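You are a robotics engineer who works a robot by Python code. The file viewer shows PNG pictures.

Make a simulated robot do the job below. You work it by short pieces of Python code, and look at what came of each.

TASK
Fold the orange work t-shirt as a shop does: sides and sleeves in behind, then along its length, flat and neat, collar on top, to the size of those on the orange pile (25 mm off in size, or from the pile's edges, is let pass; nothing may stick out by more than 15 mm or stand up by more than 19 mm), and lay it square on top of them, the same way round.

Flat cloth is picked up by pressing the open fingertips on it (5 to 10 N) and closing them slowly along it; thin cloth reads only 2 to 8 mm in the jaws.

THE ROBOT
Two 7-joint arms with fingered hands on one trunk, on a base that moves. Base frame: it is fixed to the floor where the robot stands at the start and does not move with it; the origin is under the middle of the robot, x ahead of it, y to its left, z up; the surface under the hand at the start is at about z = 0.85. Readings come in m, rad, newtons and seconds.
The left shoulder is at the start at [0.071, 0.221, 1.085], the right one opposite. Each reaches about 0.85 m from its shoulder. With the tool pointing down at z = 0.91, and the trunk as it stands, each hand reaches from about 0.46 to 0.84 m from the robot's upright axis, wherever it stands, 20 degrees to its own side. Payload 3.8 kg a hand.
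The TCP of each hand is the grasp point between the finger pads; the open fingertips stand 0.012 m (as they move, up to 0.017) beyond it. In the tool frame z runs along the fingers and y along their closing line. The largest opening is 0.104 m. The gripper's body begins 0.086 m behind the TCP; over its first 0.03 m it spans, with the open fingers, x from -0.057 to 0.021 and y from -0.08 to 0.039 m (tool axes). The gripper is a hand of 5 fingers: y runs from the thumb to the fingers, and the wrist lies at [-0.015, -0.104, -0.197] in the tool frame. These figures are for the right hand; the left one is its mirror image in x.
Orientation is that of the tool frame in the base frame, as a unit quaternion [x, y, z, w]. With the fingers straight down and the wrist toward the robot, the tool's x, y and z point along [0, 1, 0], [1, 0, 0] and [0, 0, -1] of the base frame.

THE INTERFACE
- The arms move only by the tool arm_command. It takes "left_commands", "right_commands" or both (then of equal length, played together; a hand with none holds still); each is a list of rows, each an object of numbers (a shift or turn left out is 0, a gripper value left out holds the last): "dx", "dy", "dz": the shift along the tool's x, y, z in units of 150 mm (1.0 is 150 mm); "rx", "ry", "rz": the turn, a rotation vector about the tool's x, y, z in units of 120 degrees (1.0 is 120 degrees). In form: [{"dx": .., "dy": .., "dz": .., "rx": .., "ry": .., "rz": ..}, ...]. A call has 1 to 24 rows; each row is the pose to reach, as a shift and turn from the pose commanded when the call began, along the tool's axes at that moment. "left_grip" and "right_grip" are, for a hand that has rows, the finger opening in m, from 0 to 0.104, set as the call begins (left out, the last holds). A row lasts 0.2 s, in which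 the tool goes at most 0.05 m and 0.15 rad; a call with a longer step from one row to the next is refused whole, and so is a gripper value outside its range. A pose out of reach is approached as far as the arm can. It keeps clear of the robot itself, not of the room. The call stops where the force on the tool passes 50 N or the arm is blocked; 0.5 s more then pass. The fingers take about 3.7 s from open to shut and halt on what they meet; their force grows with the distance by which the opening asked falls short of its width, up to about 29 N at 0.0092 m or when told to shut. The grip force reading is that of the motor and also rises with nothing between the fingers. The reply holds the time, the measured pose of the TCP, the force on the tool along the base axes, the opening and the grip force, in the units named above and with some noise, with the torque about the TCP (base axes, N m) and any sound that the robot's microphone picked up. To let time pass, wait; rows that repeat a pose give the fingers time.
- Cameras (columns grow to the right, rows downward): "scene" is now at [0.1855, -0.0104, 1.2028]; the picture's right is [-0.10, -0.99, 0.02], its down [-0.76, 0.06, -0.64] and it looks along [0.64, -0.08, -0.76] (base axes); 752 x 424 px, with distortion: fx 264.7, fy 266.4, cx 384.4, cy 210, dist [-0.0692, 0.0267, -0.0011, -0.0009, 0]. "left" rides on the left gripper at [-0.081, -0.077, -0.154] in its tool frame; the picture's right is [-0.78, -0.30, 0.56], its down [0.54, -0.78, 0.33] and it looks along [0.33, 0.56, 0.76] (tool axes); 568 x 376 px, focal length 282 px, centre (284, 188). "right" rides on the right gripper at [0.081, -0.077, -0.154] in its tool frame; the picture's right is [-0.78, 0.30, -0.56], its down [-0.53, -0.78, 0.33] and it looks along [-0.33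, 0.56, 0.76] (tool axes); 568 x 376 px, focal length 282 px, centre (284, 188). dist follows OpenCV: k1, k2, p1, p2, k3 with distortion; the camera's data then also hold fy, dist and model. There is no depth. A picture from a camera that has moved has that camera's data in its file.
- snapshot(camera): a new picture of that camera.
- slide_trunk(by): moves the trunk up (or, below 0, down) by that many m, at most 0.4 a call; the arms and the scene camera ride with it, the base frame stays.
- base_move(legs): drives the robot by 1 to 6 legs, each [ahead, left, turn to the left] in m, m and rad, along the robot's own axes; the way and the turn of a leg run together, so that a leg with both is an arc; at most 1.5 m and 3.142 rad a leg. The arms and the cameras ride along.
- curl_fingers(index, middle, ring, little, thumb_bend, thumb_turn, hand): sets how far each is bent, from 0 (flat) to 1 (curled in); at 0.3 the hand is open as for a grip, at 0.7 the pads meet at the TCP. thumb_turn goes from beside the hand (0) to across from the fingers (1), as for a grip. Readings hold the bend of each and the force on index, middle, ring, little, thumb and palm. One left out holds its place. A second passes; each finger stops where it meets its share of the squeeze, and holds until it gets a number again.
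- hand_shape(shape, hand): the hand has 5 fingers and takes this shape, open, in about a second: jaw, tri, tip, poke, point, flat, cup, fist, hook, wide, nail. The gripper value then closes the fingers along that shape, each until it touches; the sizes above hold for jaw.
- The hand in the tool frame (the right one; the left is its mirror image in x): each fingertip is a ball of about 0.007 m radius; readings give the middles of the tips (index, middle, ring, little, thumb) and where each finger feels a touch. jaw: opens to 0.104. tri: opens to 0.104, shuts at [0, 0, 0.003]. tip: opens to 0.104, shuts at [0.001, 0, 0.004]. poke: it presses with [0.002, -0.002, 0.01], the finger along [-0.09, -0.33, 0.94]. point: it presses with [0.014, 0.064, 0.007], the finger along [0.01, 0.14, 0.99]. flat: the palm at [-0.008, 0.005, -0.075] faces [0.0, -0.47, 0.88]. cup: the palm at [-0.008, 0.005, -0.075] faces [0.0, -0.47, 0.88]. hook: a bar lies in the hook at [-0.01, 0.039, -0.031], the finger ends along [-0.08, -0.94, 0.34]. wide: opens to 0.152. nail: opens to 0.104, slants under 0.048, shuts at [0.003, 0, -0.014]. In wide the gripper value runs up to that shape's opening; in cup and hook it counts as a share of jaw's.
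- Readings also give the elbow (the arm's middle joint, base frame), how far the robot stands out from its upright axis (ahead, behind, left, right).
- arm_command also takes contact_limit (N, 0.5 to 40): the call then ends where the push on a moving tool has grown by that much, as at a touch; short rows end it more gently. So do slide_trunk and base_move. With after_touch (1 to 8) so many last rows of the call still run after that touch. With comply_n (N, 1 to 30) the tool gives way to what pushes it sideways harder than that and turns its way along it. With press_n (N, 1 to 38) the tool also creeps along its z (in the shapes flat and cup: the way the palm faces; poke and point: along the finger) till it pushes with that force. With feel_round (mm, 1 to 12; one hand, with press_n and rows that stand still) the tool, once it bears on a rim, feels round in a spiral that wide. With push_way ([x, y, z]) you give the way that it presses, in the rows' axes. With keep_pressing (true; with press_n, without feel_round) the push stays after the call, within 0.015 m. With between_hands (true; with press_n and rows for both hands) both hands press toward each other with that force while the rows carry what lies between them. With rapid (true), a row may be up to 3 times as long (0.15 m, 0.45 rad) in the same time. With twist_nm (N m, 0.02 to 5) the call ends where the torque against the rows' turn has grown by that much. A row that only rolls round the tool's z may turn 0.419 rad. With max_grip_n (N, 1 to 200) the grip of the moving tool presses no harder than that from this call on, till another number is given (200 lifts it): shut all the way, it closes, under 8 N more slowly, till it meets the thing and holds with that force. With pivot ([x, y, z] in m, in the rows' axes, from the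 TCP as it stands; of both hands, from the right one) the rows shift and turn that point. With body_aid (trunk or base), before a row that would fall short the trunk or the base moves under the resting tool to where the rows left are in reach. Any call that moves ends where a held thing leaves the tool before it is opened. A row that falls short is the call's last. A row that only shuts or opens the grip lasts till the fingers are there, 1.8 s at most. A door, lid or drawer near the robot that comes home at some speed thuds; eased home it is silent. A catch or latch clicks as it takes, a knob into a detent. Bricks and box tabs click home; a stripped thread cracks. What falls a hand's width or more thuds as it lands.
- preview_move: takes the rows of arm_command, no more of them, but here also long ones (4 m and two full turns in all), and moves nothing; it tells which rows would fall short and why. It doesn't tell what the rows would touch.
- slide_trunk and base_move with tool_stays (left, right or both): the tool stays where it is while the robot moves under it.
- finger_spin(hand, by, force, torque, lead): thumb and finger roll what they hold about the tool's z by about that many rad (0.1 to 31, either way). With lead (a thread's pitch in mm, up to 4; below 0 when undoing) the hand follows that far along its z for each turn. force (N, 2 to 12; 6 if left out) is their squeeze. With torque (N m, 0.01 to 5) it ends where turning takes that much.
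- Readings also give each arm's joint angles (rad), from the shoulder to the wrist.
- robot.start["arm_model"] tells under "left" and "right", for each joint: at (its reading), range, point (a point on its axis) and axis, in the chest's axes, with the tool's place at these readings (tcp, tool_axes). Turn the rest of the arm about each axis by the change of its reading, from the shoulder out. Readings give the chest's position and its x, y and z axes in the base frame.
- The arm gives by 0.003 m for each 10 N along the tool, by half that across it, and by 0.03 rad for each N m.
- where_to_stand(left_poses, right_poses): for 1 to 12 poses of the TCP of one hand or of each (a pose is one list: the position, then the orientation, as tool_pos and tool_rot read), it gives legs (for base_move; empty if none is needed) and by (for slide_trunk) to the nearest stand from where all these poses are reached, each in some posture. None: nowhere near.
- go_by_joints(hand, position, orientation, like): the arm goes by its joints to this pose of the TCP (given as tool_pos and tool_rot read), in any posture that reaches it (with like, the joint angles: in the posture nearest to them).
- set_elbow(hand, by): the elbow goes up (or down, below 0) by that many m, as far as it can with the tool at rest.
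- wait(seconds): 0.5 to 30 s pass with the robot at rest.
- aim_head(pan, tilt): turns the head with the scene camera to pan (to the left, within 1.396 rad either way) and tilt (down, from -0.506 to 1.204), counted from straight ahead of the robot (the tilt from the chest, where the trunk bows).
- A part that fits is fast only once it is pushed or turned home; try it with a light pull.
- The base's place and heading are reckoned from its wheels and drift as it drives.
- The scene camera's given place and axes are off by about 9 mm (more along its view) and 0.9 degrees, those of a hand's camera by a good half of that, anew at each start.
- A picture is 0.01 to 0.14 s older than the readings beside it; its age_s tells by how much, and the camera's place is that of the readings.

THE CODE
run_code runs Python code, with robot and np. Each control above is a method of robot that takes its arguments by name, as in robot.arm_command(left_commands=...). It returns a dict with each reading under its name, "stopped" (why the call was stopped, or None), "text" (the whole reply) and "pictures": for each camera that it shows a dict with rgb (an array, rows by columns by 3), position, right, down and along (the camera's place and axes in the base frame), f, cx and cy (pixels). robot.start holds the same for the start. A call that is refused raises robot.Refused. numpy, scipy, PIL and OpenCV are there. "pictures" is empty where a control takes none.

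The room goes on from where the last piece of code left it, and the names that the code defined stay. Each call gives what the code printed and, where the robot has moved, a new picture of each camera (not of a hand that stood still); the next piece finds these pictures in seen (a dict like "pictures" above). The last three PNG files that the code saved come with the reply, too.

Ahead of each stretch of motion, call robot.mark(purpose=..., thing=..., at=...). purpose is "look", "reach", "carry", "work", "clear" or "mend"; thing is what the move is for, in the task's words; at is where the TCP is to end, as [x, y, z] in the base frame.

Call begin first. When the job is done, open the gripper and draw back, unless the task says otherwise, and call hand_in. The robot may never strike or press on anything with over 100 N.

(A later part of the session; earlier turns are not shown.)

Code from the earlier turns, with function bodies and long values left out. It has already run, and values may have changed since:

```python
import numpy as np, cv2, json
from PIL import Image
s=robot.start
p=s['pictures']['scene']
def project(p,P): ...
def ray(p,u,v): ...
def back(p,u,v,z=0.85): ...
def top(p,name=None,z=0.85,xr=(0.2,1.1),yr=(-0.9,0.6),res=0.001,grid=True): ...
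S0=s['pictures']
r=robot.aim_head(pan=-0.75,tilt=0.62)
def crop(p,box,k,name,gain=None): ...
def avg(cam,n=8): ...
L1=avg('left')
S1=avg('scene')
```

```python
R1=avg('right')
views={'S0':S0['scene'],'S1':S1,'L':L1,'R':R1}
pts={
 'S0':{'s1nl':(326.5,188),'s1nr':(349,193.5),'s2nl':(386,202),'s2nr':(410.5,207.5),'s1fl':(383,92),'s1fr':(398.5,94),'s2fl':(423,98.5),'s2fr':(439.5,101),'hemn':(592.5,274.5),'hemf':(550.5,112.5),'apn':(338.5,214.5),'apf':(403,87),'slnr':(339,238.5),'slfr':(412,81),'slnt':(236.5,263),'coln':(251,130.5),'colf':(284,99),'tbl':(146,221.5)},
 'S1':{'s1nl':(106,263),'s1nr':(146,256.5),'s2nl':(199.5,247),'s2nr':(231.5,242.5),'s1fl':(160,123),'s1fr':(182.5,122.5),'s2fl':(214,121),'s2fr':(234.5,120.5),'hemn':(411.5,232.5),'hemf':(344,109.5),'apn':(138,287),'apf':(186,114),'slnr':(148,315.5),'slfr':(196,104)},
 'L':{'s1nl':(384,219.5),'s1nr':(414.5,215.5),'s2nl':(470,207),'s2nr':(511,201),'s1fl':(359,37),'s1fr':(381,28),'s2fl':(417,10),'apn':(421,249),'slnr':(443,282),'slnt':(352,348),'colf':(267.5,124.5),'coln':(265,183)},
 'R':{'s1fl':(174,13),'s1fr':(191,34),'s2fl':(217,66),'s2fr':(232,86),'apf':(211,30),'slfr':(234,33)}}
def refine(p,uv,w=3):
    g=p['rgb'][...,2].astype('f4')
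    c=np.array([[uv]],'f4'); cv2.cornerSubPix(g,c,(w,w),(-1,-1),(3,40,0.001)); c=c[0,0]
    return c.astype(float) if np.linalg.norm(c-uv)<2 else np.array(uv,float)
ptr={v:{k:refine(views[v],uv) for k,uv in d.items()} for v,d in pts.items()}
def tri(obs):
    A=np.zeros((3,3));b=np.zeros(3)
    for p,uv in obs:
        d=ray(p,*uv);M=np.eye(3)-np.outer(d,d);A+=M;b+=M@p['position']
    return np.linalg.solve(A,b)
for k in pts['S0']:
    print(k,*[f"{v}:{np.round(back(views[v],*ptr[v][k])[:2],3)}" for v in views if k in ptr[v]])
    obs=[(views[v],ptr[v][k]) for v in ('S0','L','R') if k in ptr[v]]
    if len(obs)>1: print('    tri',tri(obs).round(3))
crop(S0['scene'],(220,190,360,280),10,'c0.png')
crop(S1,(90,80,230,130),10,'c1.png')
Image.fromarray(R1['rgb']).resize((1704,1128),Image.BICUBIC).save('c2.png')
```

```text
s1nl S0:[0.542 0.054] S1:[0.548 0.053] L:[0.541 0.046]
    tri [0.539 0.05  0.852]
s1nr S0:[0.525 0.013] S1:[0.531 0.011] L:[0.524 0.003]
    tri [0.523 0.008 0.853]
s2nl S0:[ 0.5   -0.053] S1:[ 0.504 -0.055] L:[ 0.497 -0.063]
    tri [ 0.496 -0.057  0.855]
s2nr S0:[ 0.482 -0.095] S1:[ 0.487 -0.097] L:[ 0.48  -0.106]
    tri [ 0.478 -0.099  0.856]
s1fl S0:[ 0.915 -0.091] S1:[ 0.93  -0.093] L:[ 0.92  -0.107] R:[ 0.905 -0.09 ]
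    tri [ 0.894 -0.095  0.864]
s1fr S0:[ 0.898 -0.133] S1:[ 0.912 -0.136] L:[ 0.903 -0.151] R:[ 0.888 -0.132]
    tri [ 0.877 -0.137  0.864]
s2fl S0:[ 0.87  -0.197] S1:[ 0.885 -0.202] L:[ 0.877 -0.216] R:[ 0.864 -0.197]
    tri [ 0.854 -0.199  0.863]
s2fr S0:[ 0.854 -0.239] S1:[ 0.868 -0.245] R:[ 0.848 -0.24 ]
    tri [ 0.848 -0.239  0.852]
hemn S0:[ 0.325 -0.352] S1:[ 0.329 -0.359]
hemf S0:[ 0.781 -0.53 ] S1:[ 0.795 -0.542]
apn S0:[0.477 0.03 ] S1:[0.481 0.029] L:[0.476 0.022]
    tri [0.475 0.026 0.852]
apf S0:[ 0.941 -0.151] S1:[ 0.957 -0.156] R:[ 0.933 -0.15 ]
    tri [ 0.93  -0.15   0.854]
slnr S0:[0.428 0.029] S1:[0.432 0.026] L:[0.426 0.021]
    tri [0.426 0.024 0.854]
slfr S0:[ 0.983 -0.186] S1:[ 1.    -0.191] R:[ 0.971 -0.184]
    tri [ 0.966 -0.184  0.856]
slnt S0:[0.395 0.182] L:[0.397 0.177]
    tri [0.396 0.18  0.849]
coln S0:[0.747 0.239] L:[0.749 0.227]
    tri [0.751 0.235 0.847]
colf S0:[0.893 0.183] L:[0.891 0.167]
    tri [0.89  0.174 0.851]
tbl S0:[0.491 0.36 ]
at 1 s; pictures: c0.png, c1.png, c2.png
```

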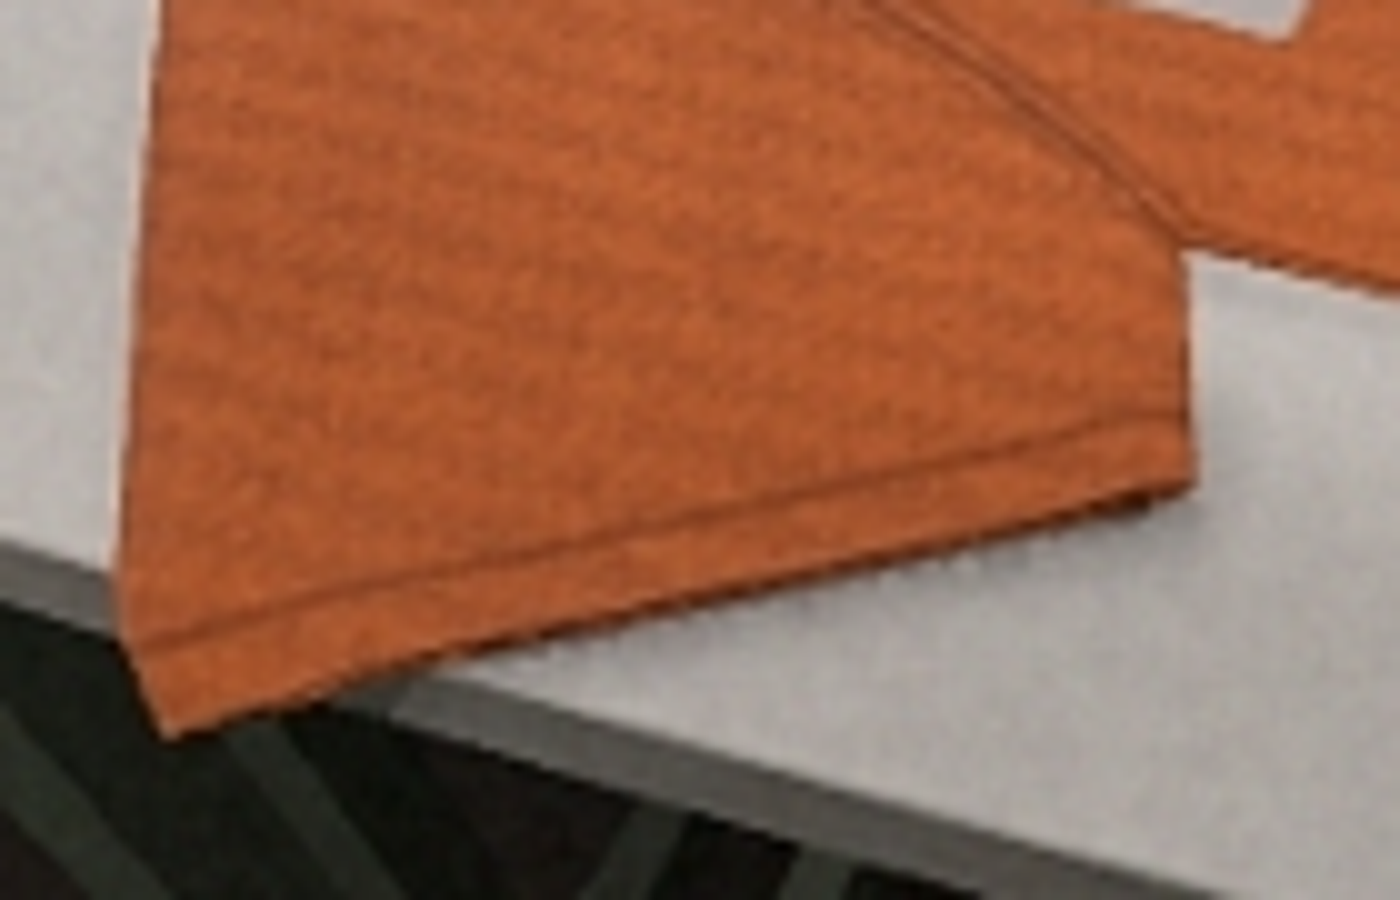

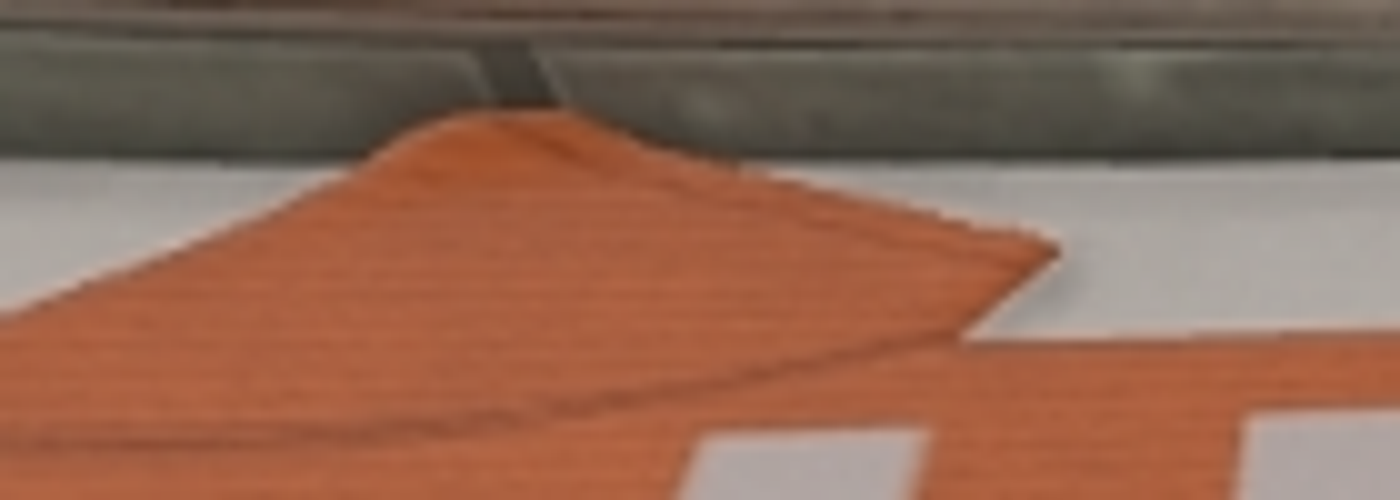

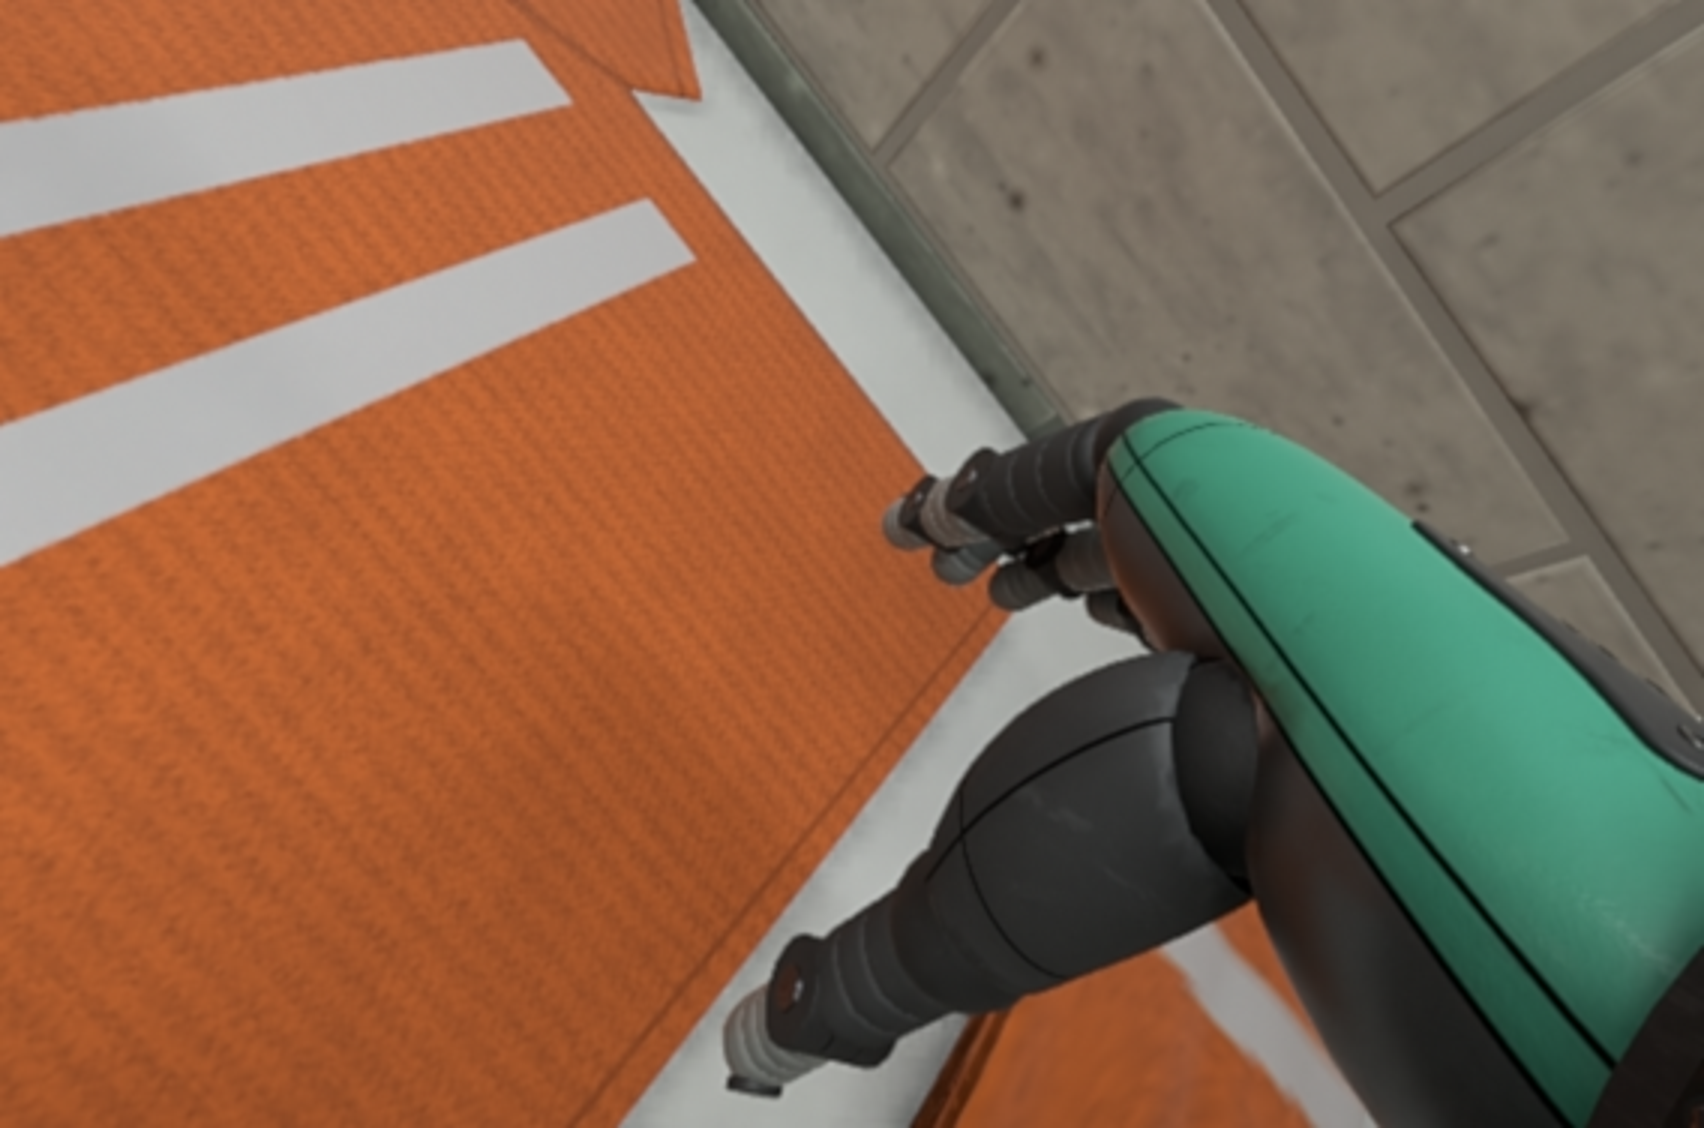

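```python
from scipy.spatial.transform import Rotation as Rot, Slerp
from scipy.optimize import least_squares
def corr(p,c):
    q=dict(p); M=np.stack([p['right'],p['down'],p['along']],1)
    U,_,Vt=np.linalg.svd(M); M=U@Vt
    M2=M@Rot.from_rotvec(c[:3]).as_matrix()
    q['right'],q['down'],q['along']=M2.T; q['position']=p['position']+M@c[3:6]; return q
camof={'S0':0,'S1':0,'L':1,'R':2}
names=[k for k in pts['S0'] if k not in('slnt','slnr','slfr','tbl')]
x0=np.r_[np.zeros(18),np.concatenate([back(views['S0'],*ptr['S0'][k])[:2] for k in names])]
def res(x):
    C=x[:18].reshape(3,6); P=x[18:].reshape(-1,2); r=[]
    for v in views:
        q=corr(views[v],C[camof[v]])
        for i,k in enumerate(names):
            if k in ptr[v]: r+=list((project(q,np.r_[P[i],0.853])[0]-ptr[v][k])/0.5)
    r+=list(C[0]/np.array([.009]*3+[.005,.005,.007]))
    for i in(1,2): r+=list(C[i]/np.array([.006]*3+[.004]*3))
    return np.array(r)
sol=least_squares(res,x0,loss='soft_l1'); CAL=dict(zip(['scene','left','right'],sol.x[:18].reshape(3,6)))
print({k:v.round(4) for k,v in CAL.items()}, np.sqrt(np.mean(sol.fun**2)))
PW=dict(zip(names,sol.x[18:].reshape(-1,2)))
c0=corr(views['S0'],CAL['scene']);c1=corr(S1,CAL['scene'])
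e1=back(c0,146,221.5);e2=back(c0,752,392)
d=e1-e2; TH=np.arctan2(d[1],d[0])-np.pi/2; print('theta',np.degrees(TH))
RT=Rot.from_euler('z',TH).as_matrix()
def toT(P): return np.asarray(P)@RT
def toB(P): return np.asarray(P)@RT.T
for k in names: print(k,toT(np.r_[PW[k],0.85]).round(3))
for k in('slnt','slnr','slfr','tbl'): print(k,toT(back(c0,*ptr['S0'][k])).round(3))
for uv in [(457,96),(585,207),(30,94),(500,267),(0,411)]: print(uv,toT(back(c1,*uv)).round(3))
def inT(p):
    q=dict(p)
    for k in('position','right','down','along'): q[k]=toT(p[k])
    return q
top(inT(c0),'t0.png',z=0.853,xr=(0.25,1.15),yr=(-0.8,0.65))
top(inT(c1),'t1.png',z=0.89,xr=(0.5,1.1),yr=(-0.8,-0.2),res=0.0006)
top(inT(c1),'t2.png',z=0.853,xr=(0.5,1.1),yr=(-0.8,-0.2),res=0.0006)
```

```text
{'scene': array([-0.0014,  0.0112, -0.0068,  0.0011,  0.0005, -0.0036]), 'left': array([-0.0097, -0.004 , -0.0052,  0.0014,  0.0022,  0.0037]), 'right': array([-0.0015,  0.0043,  0.0037,  0.0046, -0.    ,  0.0013])} 0.44600846328414495
theta -21.305650799243338
s1nl [0.482 0.24  0.85 ]
s1nr [0.482 0.195 0.85 ]
s2nl [0.482 0.125 0.85 ]
s2nr [0.481 0.08  0.85 ]
s1fl [0.881 0.24  0.85 ]
s1fr [0.881 0.194 0.85 ]
s2fl [0.882 0.125 0.85 ]
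s2fr [0.882 0.08  0.85 ]
hemn [ 0.431 -0.219  0.85 ]
hemf [ 0.928 -0.221  0.85 ]
apn [0.431 0.195 0.85 ]
apf [0.929 0.193 0.85 ]
coln [0.604 0.481 0.85 ]
colf [0.756 0.48  0.85 ]
slnt [0.301 0.307 0.85 ]
slnr [0.387 0.176 0.85 ]
slfr [0.988 0.177 0.85 ]
tbl [0.324 0.503 0.85 ]
(457, 96) [ 1.046 -0.722  0.85 ]
(585, 207) [ 0.401 -0.705  0.85 ]
(30, 94) [1.035 0.505 0.85 ]
(500, 267) [ 0.32  -0.348  0.85 ]
(0, 411) [0.326 0.268 0.85 ]
at 1 s; pictures: t0.png, t1.png, t2.png
```

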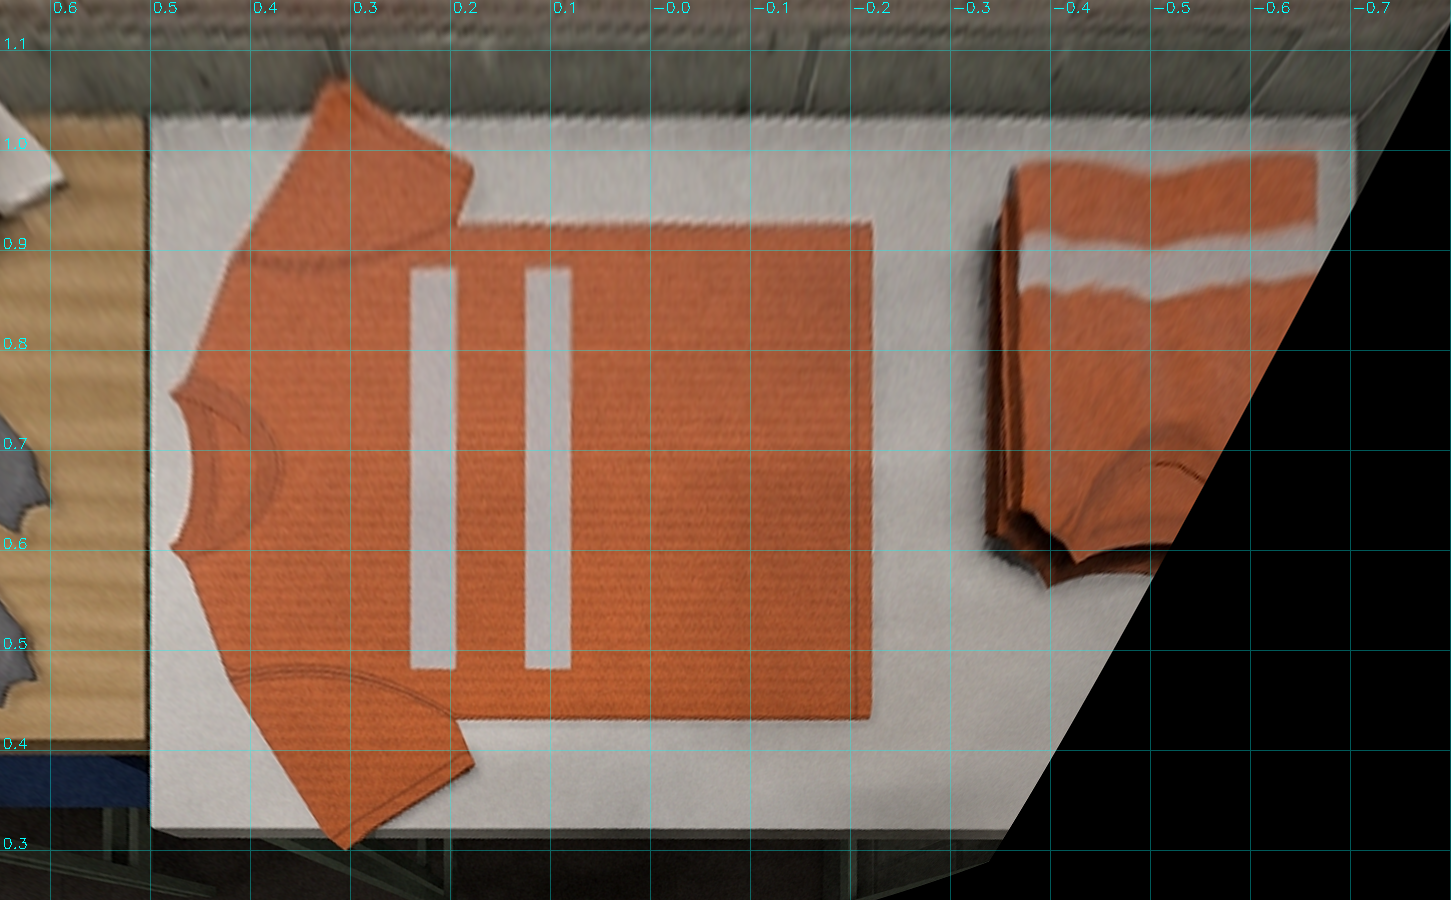

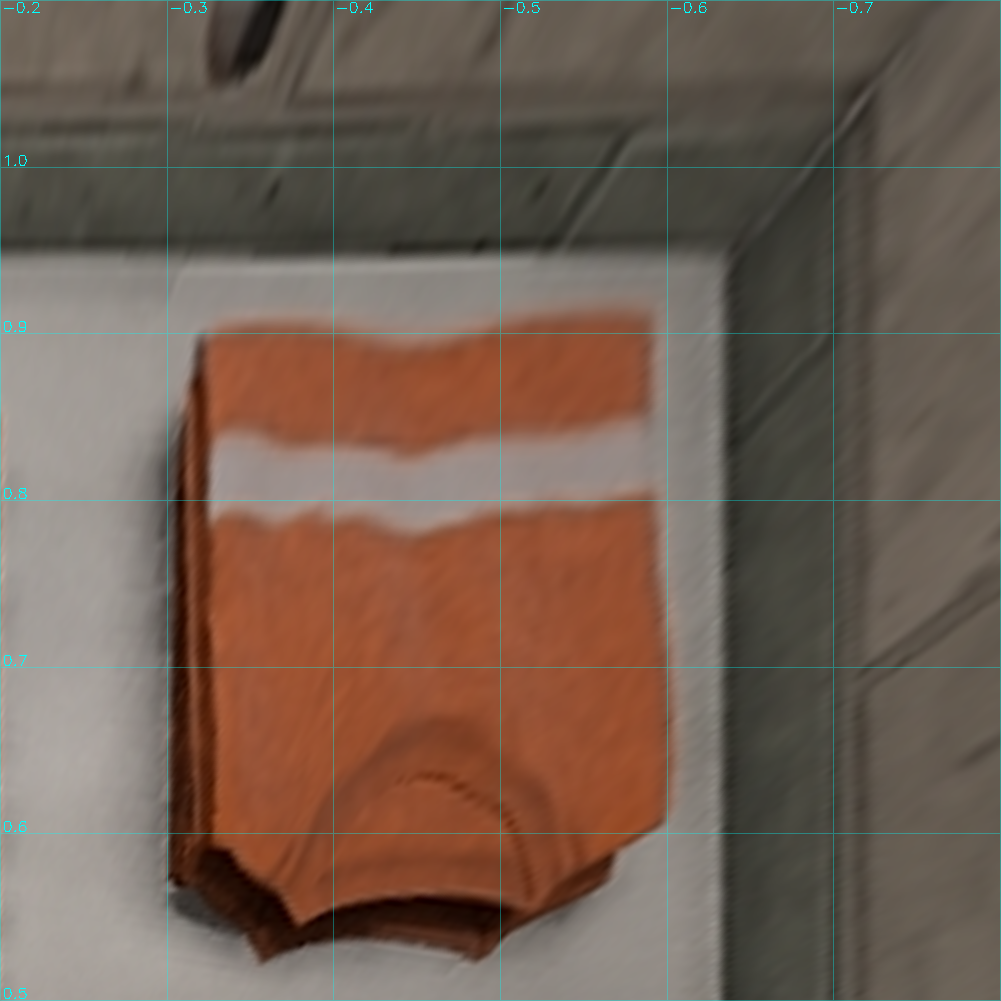

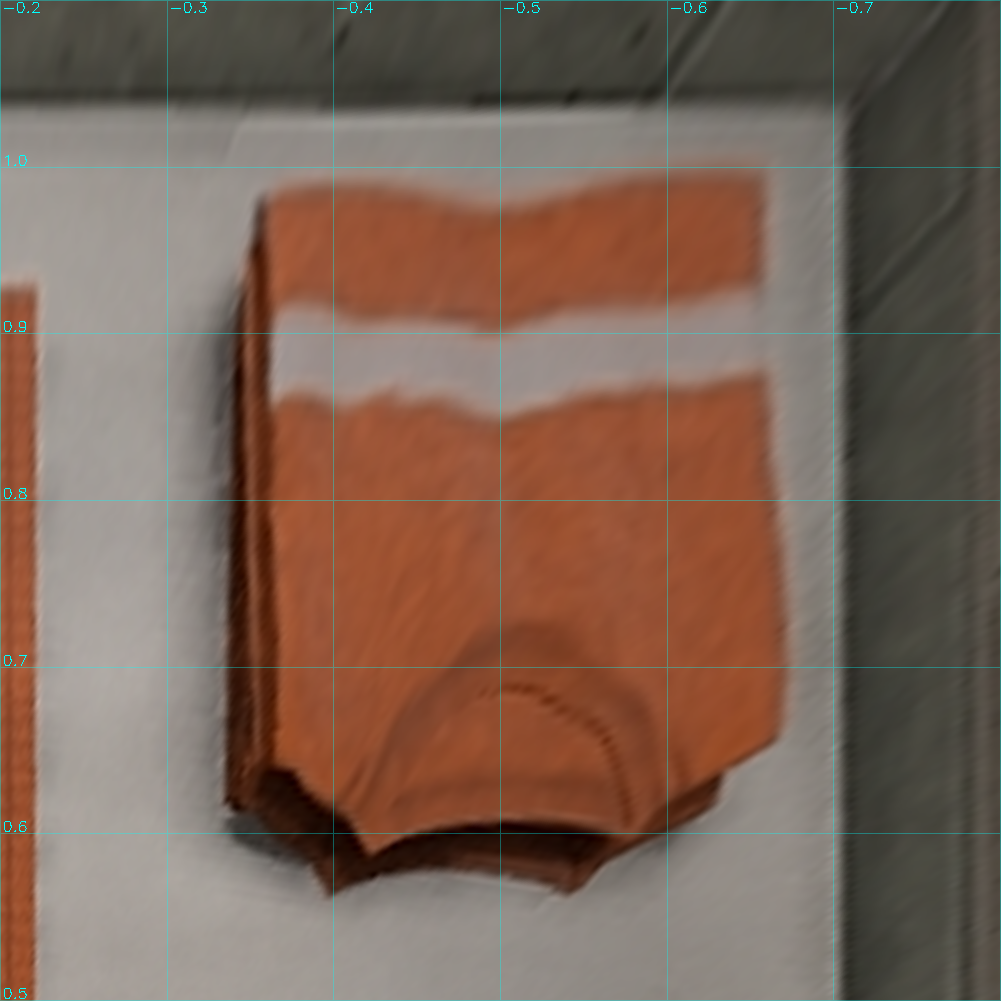

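```python
R0=np.array([[0,1,0],[1,0,0],[0,0,-1.]])  # columns: tool axes in T
def ori(yaw=0,tilt=0,roll=0):
    # T frame; tilt>0: fingers point ahead; roll>0: fingers point to the left
    return Rot.from_euler('z',yaw,degrees=True)*Rot.from_euler('y',-tilt,degrees=True)*Rot.from_euler('x',roll,degrees=True)*Rot.from_matrix(R0)
def poseB(p,R): return list(map(float,np.r_[toB(p),(Rot.from_matrix(RT)*R).as_quat()]))
for uv in [(375,403),(310,420),(455,420)]:
    print([back(c0,*uv,z=z).round(3) for z in (0.85,0.6,0.3)])
for a in (0.5425,0.76,0.82):
    print(a,robot.where_to_stand(left_poses=[poseB([a,0.415,0.86],ori())],right_poses=[poseB([a,-0.195,0.86],ori())]))
print(ori(0,30).as_matrix().round(2),ori(0,0,20).as_matrix().round(2))
```

```text
[array([ 0.202, -0.016,  0.85 ]), array([ 0.216, -0.019,  0.6  ]), array([ 0.232, -0.022,  0.3  ])]
[array([0.194, 0.055, 0.85 ]), array([0.201, 0.101, 0.6  ]), array([0.211, 0.157, 0.3  ])]
[array([ 0.177, -0.101,  0.85 ]), array([ 0.173, -0.164,  0.6  ]), array([ 0.168, -0.24 ,  0.3  ])]
0.5425 {'stopped': None, 'text': 'legs: []\nby: 0.0', 'legs': [], 'by': 0.0, 'pictures': {}}
0.76 {'stopped': None, 'text': 'legs: [[0.225, 0.0, 0.0]]\nby: 0.0', 'legs': [[0.225, 0.0, 0.0]], 'by': 0.0, 'pictures': {}}
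0.82 {'stopped': None, 'text': 'legs: [[0.225, 0.0, 0.0], [0.0, 0.0, -0.262]]\nby: 0.0', 'legs': [[0.225, 0.0, 0.0], [0.0, 0.0, -0.262]], 'by': 0.0, 'pictures': {}}
[[ 0.    0.87  0.5 ]
 [ 1.    0.    0.  ]
 [ 0.    0.5  -0.87]] [[ 0.    1.    0.  ]
 [ 0.94  0.    0.34]
 [ 0.34  0.   -0.94]]
at 1 s; pictures: scene
```

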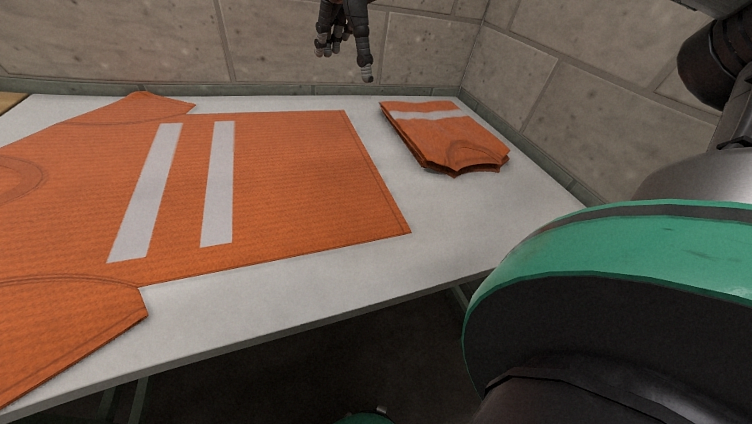

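```python
AM=s['arm_model']
def fk(h,q):
    m=AM[h]; R=np.eye(3); t=np.zeros(3); pts=[]; axs=[]
    for i in range(7):
        p=R@np.array(m['point'][i])+t; a=R@np.array(m['axis'][i]); a/=np.linalg.norm(a); pts.append(p); axs.append(a)
        Ri=Rot.from_rotvec(a*(q[i]-m['at'][i])).as_matrix(); R=Ri@R; t=Ri@(t-p)+p
    return R@np.array(m['tcp'])+t, R@np.array(m['tool_axes']).T, np.array(pts), np.array(axs)
CH=np.array(s['chest axes']).T; CP=np.array(s['chest position'])
for h in('left','right'):
    p,R,P,_=fk(h,s[h+'_joint angles']); print(CH@p+CP, s[h+'_tool_pos'], (CH@R).round(2), (P@CH.T+CP).round(3))
```

```text
[0.45416816 0.07449706 1.14247142] [0.4543, 0.0746, 1.1427] [[ 0.01  1.    0.  ]
 [ 1.   -0.01 -0.  ]
 [-0.    0.   -1.  ]] [[0.071 0.152 1.085]
 [0.071 0.221 1.085]
 [0.127 0.278 1.121]
 [0.271 0.388 1.221]
 [0.311 0.3   1.27 ]
 [0.35  0.091 1.34 ]
 [0.383 0.091 1.296]]
[ 0.51998591 -0.32587224  1.08390827] [0.52, -0.3256, 1.0834] [[-0.01  1.   -0.  ]
 [ 1.    0.01  0.01]
 [ 0.01 -0.   -1.  ]] [[ 0.071 -0.152  1.085]
 [ 0.071 -0.221  1.085]
 [ 0.078 -0.299  1.124]
 [ 0.121 -0.475  1.223]
 [ 0.223 -0.449  1.252]
 [ 0.417 -0.343  1.282]
 [ 0.449 -0.342  1.237]]
at 1 s; pictures: none, as the robot has not moved
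```

```python
def ik(h,pc,Rc,q0=None,n=6,seed=0):
    rg=np.array(AM[h]['range']); rng=np.random.default_rng(seed); best=None
    def f(q):
        p,R,_,_=fk(h,q); mid=rg.mean(1); hw=(rg[:,1]-rg[:,0])/2
        return np.r_[(p-pc)*100,Rot.from_matrix(R@Rc.T).as_rotvec()*30,0.3*((q-mid)/hw)**3]
    for i in range(n):
        q=np.array(q0 if q0 is not None else s[h+'_joint angles'],float)+(rng.normal(0,.5,7) if i else 0)
        q=np.clip(q,rg[:,0]+.03,rg[:,1]-.03)
        o=least_squares(f,q,bounds=(rg[:,0]+.02,rg[:,1]-.02),max_nfev=60)
        if best is None or o.cost<best.cost-1e-4: best=o
    return best.x,np.linalg.norm(best.fun[:3])/100,np.linalg.norm(best.fun[3:6])/30
def test(h,p,R,stand,n=2,CH=CH,CP=CP,q0=None):
    Rb=Rot.from_euler('z',stand[2],degrees=True).as_matrix(); o=np.array([stand[0],stand[1],0])
    pc=CH.T@(Rb.T@(np.array(p)-o)-CP); Rc=CH.T@Rb.T@R.as_matrix()
    q,e,er=ik(h,pc,Rc,q0=q0,n=n); P=(fk(h,q)[2]@CH.T+CP)@Rb.T+o
    return f"{h} {np.round(p,3)} err {e:.4f} {er:.3f} q {q.round(2)} elbow {P[3].round(2)} wrist {P[5].round(2)}"
st=(0.03,0.11,0)
for a,z,t in[(0.5425,.86,0),(0.84,1.13,20),(0.49,.87,35),(0.765,.86,0),(0.48,1.13,0),(0.78,.87,-15)]:
    print(t,test('right',[a,-0.195,z],ori(0,t),st))
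    print(t,test('left',[a,0.415,z],ori(0,t),st))
```

```text
0 right [ 0.542 -0.195  0.86 ] err 0.0000 0.000 q [-0.31  1.91  0.32  2.14  1.14 -0.78  1.  ] elbow [ 0.18 -0.38  1.16] wrist [ 0.44 -0.21  1.06]
0 left [0.542 0.415 0.86 ] err 0.0000 0.000 q [ 1.14  1.42 -0.97  2.14  1.02 -1.1   0.8 ] elbow [0.17 0.62 1.06] wrist [0.44 0.43 1.06]
20 right [ 0.84  -0.195  1.13 ] err 0.0142 0.030 q [-1.03  2.55  1.56  0.8   1.41 -0.88  0.27] elbow [ 0.35 -0.25  1.17] wrist [ 0.66 -0.21  1.27]
20 left [0.84  0.415 1.13 ] err 0.0000 0.000 q [ 1.93  0.39 -0.89  0.54  0.92 -1.05  0.05] elbow [0.37 0.42 1.14] wrist [0.67 0.43 1.28]
35 right [ 0.49  -0.195  0.87 ] err 0.0121 0.015 q [-0.25  0.29  0.4   2.49  0.5  -0.83 -0.  ] elbow [ 0.   -0.21  0.83] wrist [ 0.3  -0.22  0.97]
35 left [0.49  0.415 0.87 ] err 0.0121 0.015 q [ 1.19  1.81 -1.52  2.49 -0.36 -0.7   1.87] elbow [0.07 0.62 1.11] wrist [0.3  0.44 0.97]
0 right [ 0.765 -0.195  0.86 ] err 0.0001 0.000 q [-1.07  2.51  0.91  1.04  1.78 -0.67  0.4 ] elbow [ 0.35 -0.27  1.14] wrist [ 0.66 -0.21  1.06]
0 left [0.765 0.415 0.86 ] err 0.0000 0.000 q [ 1.49  0.68 -1.1   1.03  1.04 -1.07  0.32] elbow [0.34 0.49 1.03] wrist [0.66 0.43 1.06]
0 right [ 0.48  -0.195  1.13 ] err 0.0000 0.000 q [ 0.29  1.95  0.53  2.03  1.82 -1.37  0.63] elbow [ 0.12 -0.38  1.21] wrist [ 0.38 -0.21  1.33]
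0 left [0.48  0.415 1.13 ] err 0.0000 0.000 q [ 2.14  1.34 -1.17  2.03  1.57 -1.71  0.67] elbow [0.18 0.61 1.13] wrist [0.38 0.43 1.33]
-15 right [ 0.78  -0.195  0.87 ] err 0.0348 0.079 q [-1.13  2.55  1.07  0.87  1.86 -0.96  0.24] elbow [ 0.35 -0.25  1.13] wrist [ 0.68 -0.22  1.09]
-15 left [0.78  0.415 0.87 ] err 0.0090 0.022 q [ 1.75  0.26 -1.23  0.2   1.27 -1.2  -0.07] elbow [0.39 0.38 1.09] wrist [0.72 0.43 1.09]
at 1 s; pictures: none, as the robot has not moved
```

```python
state=dict(r)
def upd(r):
    global state
    state={**state,**{k:v for k,v in r.items() if k not in('pictures',)}}; return r
def leg_to(pT,headT):
    x,y,h=state['robot x, y, heading']; pB=toB([pT[0],pT[1],0])[:2]; th=TH+headT-h
    d=np.array([[np.cos(h),np.sin(h)],[-np.sin(h),np.cos(h)]])@(pB-[x,y])
    V=np.eye(2) if abs(th)<1e-4 else np.array([[np.sin(th),-(1-np.cos(th))],[1-np.cos(th),np.sin(th)]])/th
    v=np.linalg.solve(V,d); return [float(v[0]),float(v[1]),float(th)]
lg=leg_to((0.02,0.11),0); print(lg)
robot.mark(purpose='reach',thing='orange work t-shirt',at=list(map(float,toB([0.54,-0.21,1.083]))))
upd(robot.aim_head(pan=0.0,tilt=0.62))
r=upd(robot.base_move(legs=[lg])); print(r['text'])
x,y,h=state['robot x, y, heading']; print(toT([x,y,0]),h-TH)
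def cam(name,n=4): return inT(corr(avg(name,n),CAL[name]))
C=cam('scene'); top(C,'t0.png',z=0.853,xr=(0.25,1.15),yr=(-0.8,0.65)); C_flat=C
```

```text
[0.04275325691639133, 0.10980258355509674, -0.37485375572695767]
time: 4.9
left_tool_pos: [0.5132, 0.0068, 1.1422]
left_tool_rot: [0.826, 0.564, -0.002, 0.002]
left_ft_force: [-0.1, 0.0, -0.2]
left_ft_torque: [0.0, -0.01, 0.01]
left_gripper_width: 0.1038
left_gripper_force: 0.1
left_shape: jaw
left_bend: [0.3, 0.3, 0.3, 0.3, 0.3, 0.97]
left_finger forces: [0.1, 0.1, 0.1, 0.1, 0.0, 0.0]
left_fingertips: [[-0.0055, 0.0576, 0.0021], [0.011, 0.0588, 0.0035], [0.0282, 0.0606, 0.0], [0.0432, 0.0571, -0.019], [0.0004, -0.0587, 0.0018]]
left_joint angles: [2.363, 0.705, -1.391, 1.944, 1.573, -1.707, 1.232]
left_elbow: [0.452, 0.3651, 1.2209]
right_tool_pos: [0.431, -0.3904, 1.0835]
right_tool_rot: [0.822, 0.569, 0.001, -0.004]
right_ft_force: [0.0, 0.0, 0.3]
right_ft_torque: [0.01, 0.02, 0.0]
right_gripper_width: 0.1038
right_gripper_force: 0.0
right_shape: jaw
right_bend: [0.3, 0.3, 0.3, 0.3, 0.3, 0.97]
right_finger forces: [0.1, 0.1, 0.1, 0.0, 0.0, 0.0]
right_fingertips: [[0.0061, 0.0582, 0.0028], [-0.0111, 0.0593, 0.0042], [-0.0279, 0.0593, 0.0005], [-0.0432, 0.0566, -0.0187], [-0.0004, -0.059, 0.0028]]
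right_joint angles: [0.051, 2.039, 0.503, 1.878, 1.796, -1.14, 0.546]
right_elbow: [0.0041, -0.3878, 1.2231]
trunk travel left (down, up): [-0.169, 0.287]
robot x, y, heading: [0.0582, 0.0994, -0.363]
stands out: [0.6, 0.36, 0.46, 0.55]
chest position: [0.0918, 0.0874, 1.0931]
chest axes: [[0.9125, -0.3483, -0.2146], [0.3565, 0.9343, -0.0006], [0.2007, -0.0759, 0.9767]]
head pan, tilt: [-0.002, 0.62]
[0.01810604 0.11375312 0.        ] 0.00885375572695768
at 5 s; pictures: scene, right, left, t0.png
```

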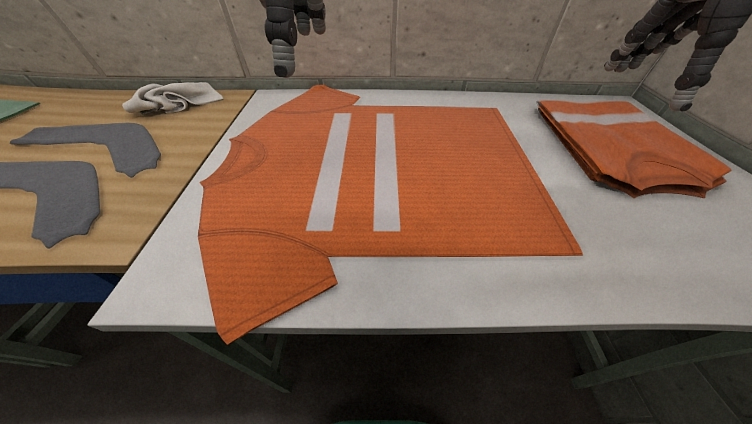

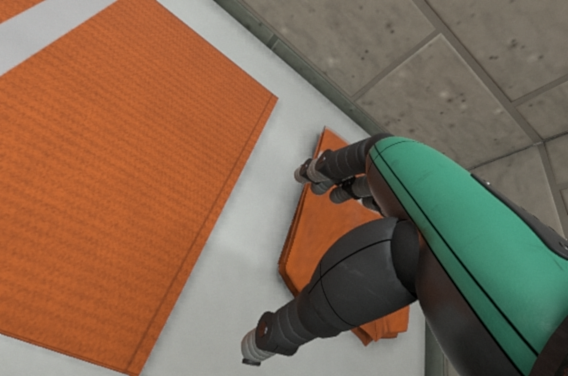

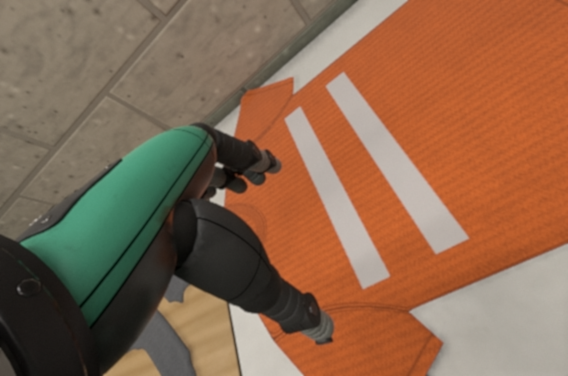

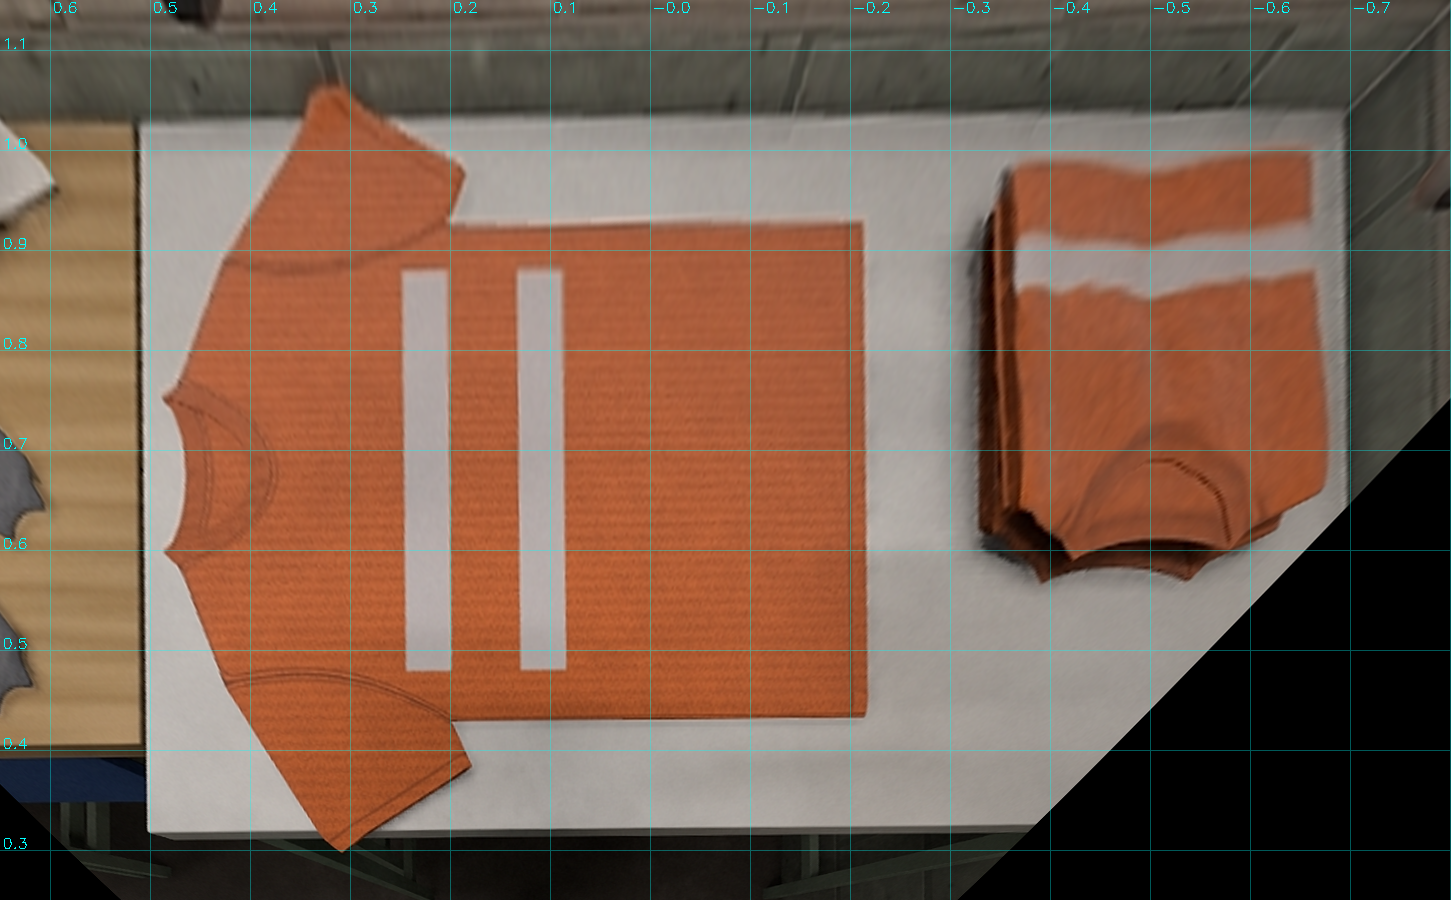

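```python
OT=np.zeros(3)
def toT(P): return (np.asarray(P)-OT)@RT
def toB(P): return np.asarray(P)@RT.T+OT
def inT(p):
    q=dict(p); q['position']=toT(p['position'])
    for k in('right','down','along'): q[k]=p[k]@RT
    return q
def rereg(meas,ref):
    # meas (present T coords) should read ref
    global RT,OT,TH
    m=np.array(meas)[:,:2]; f=np.array(ref)[:,:2]; mc=m.mean(0); fc=f.mean(0)
    a=m-mc;b=f-fc; ang=np.arctan2((b[:,0]*a[:,1]-b[:,1]*a[:,0]).sum(),(a*b).sum())
    mB=toB(np.r_[mc,0]); TH=TH+ang; RT=Rot.from_euler('z',TH).as_matrix(); OT=mB-RT@np.r_[fc,0]
    print('rereg',np.degrees(ang),mc-fc)
REF={k:toT(np.r_[PW[k],0.853]) for k in names}
meas=[];ref=[]
for k in names:
    uv=refine(C,project(C,REF[k]+[0,0.006,0])[0]); P=back(C,*uv,z=0.853); print(k,P.round(4),(P-REF[k]).round(4)); meas.append(P); ref.append(REF[k])
rereg(meas,ref)
C=cam('scene',8); CR=cam('right',8); CL=cam('left',8); C_flat=C; CR_flat=CR
crop(C,(525,85,745,210),8,'c0.png'); crop(CR,(260,110,440,360),5,'c1.png')
top(CR,'t1.png',z=0.853,xr=(0.35,1.1),yr=(-0.8,0.2))
```

```text
s1nl [0.4794 0.2439 0.853 ] [-0.0022  0.0041  0.    ]
s1nr [0.4801 0.1996 0.853 ] [-0.0015  0.0045  0.    ]
s2nl [0.4807 0.1296 0.853 ] [-0.001   0.0043  0.    ]
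s2nr [0.481  0.0848 0.853 ] [-0.0004  0.0049  0.    ]
s1fl [0.8791 0.2479 0.853 ] [-0.0021  0.0084  0.    ]
s1fr [0.8794 0.2029 0.853 ] [-0.0015  0.009   0.    ]
s2fl [0.8797 0.133  0.853 ] [-0.002  0.008  0.   ]
s2fr [0.8796 0.0883 0.853 ] [-0.0025  0.0088  0.    ]
hemn [ 0.4334 -0.2143  0.853 ] [0.0022 0.0047 0.    ]
hemf [ 0.9285 -0.2121  0.853 ] [0.001 0.009 0.   ]
apn [0.4284 0.1989 0.853 ] [-0.0021  0.0041  0.    ]
apf [0.9276 0.2022 0.853 ] [-0.0013  0.0091  0.    ]
coln [0.6036 0.4875 0.853 ] [-0.     0.006  0.   ]
colf [0.7521 0.4883 0.853 ] [-0.0038  0.0085  0.    ]
rereg 0.4414929690193448 [-0.00123016  0.00666796]
at 5 s; pictures: c0.png, c1.png, t1.png
```

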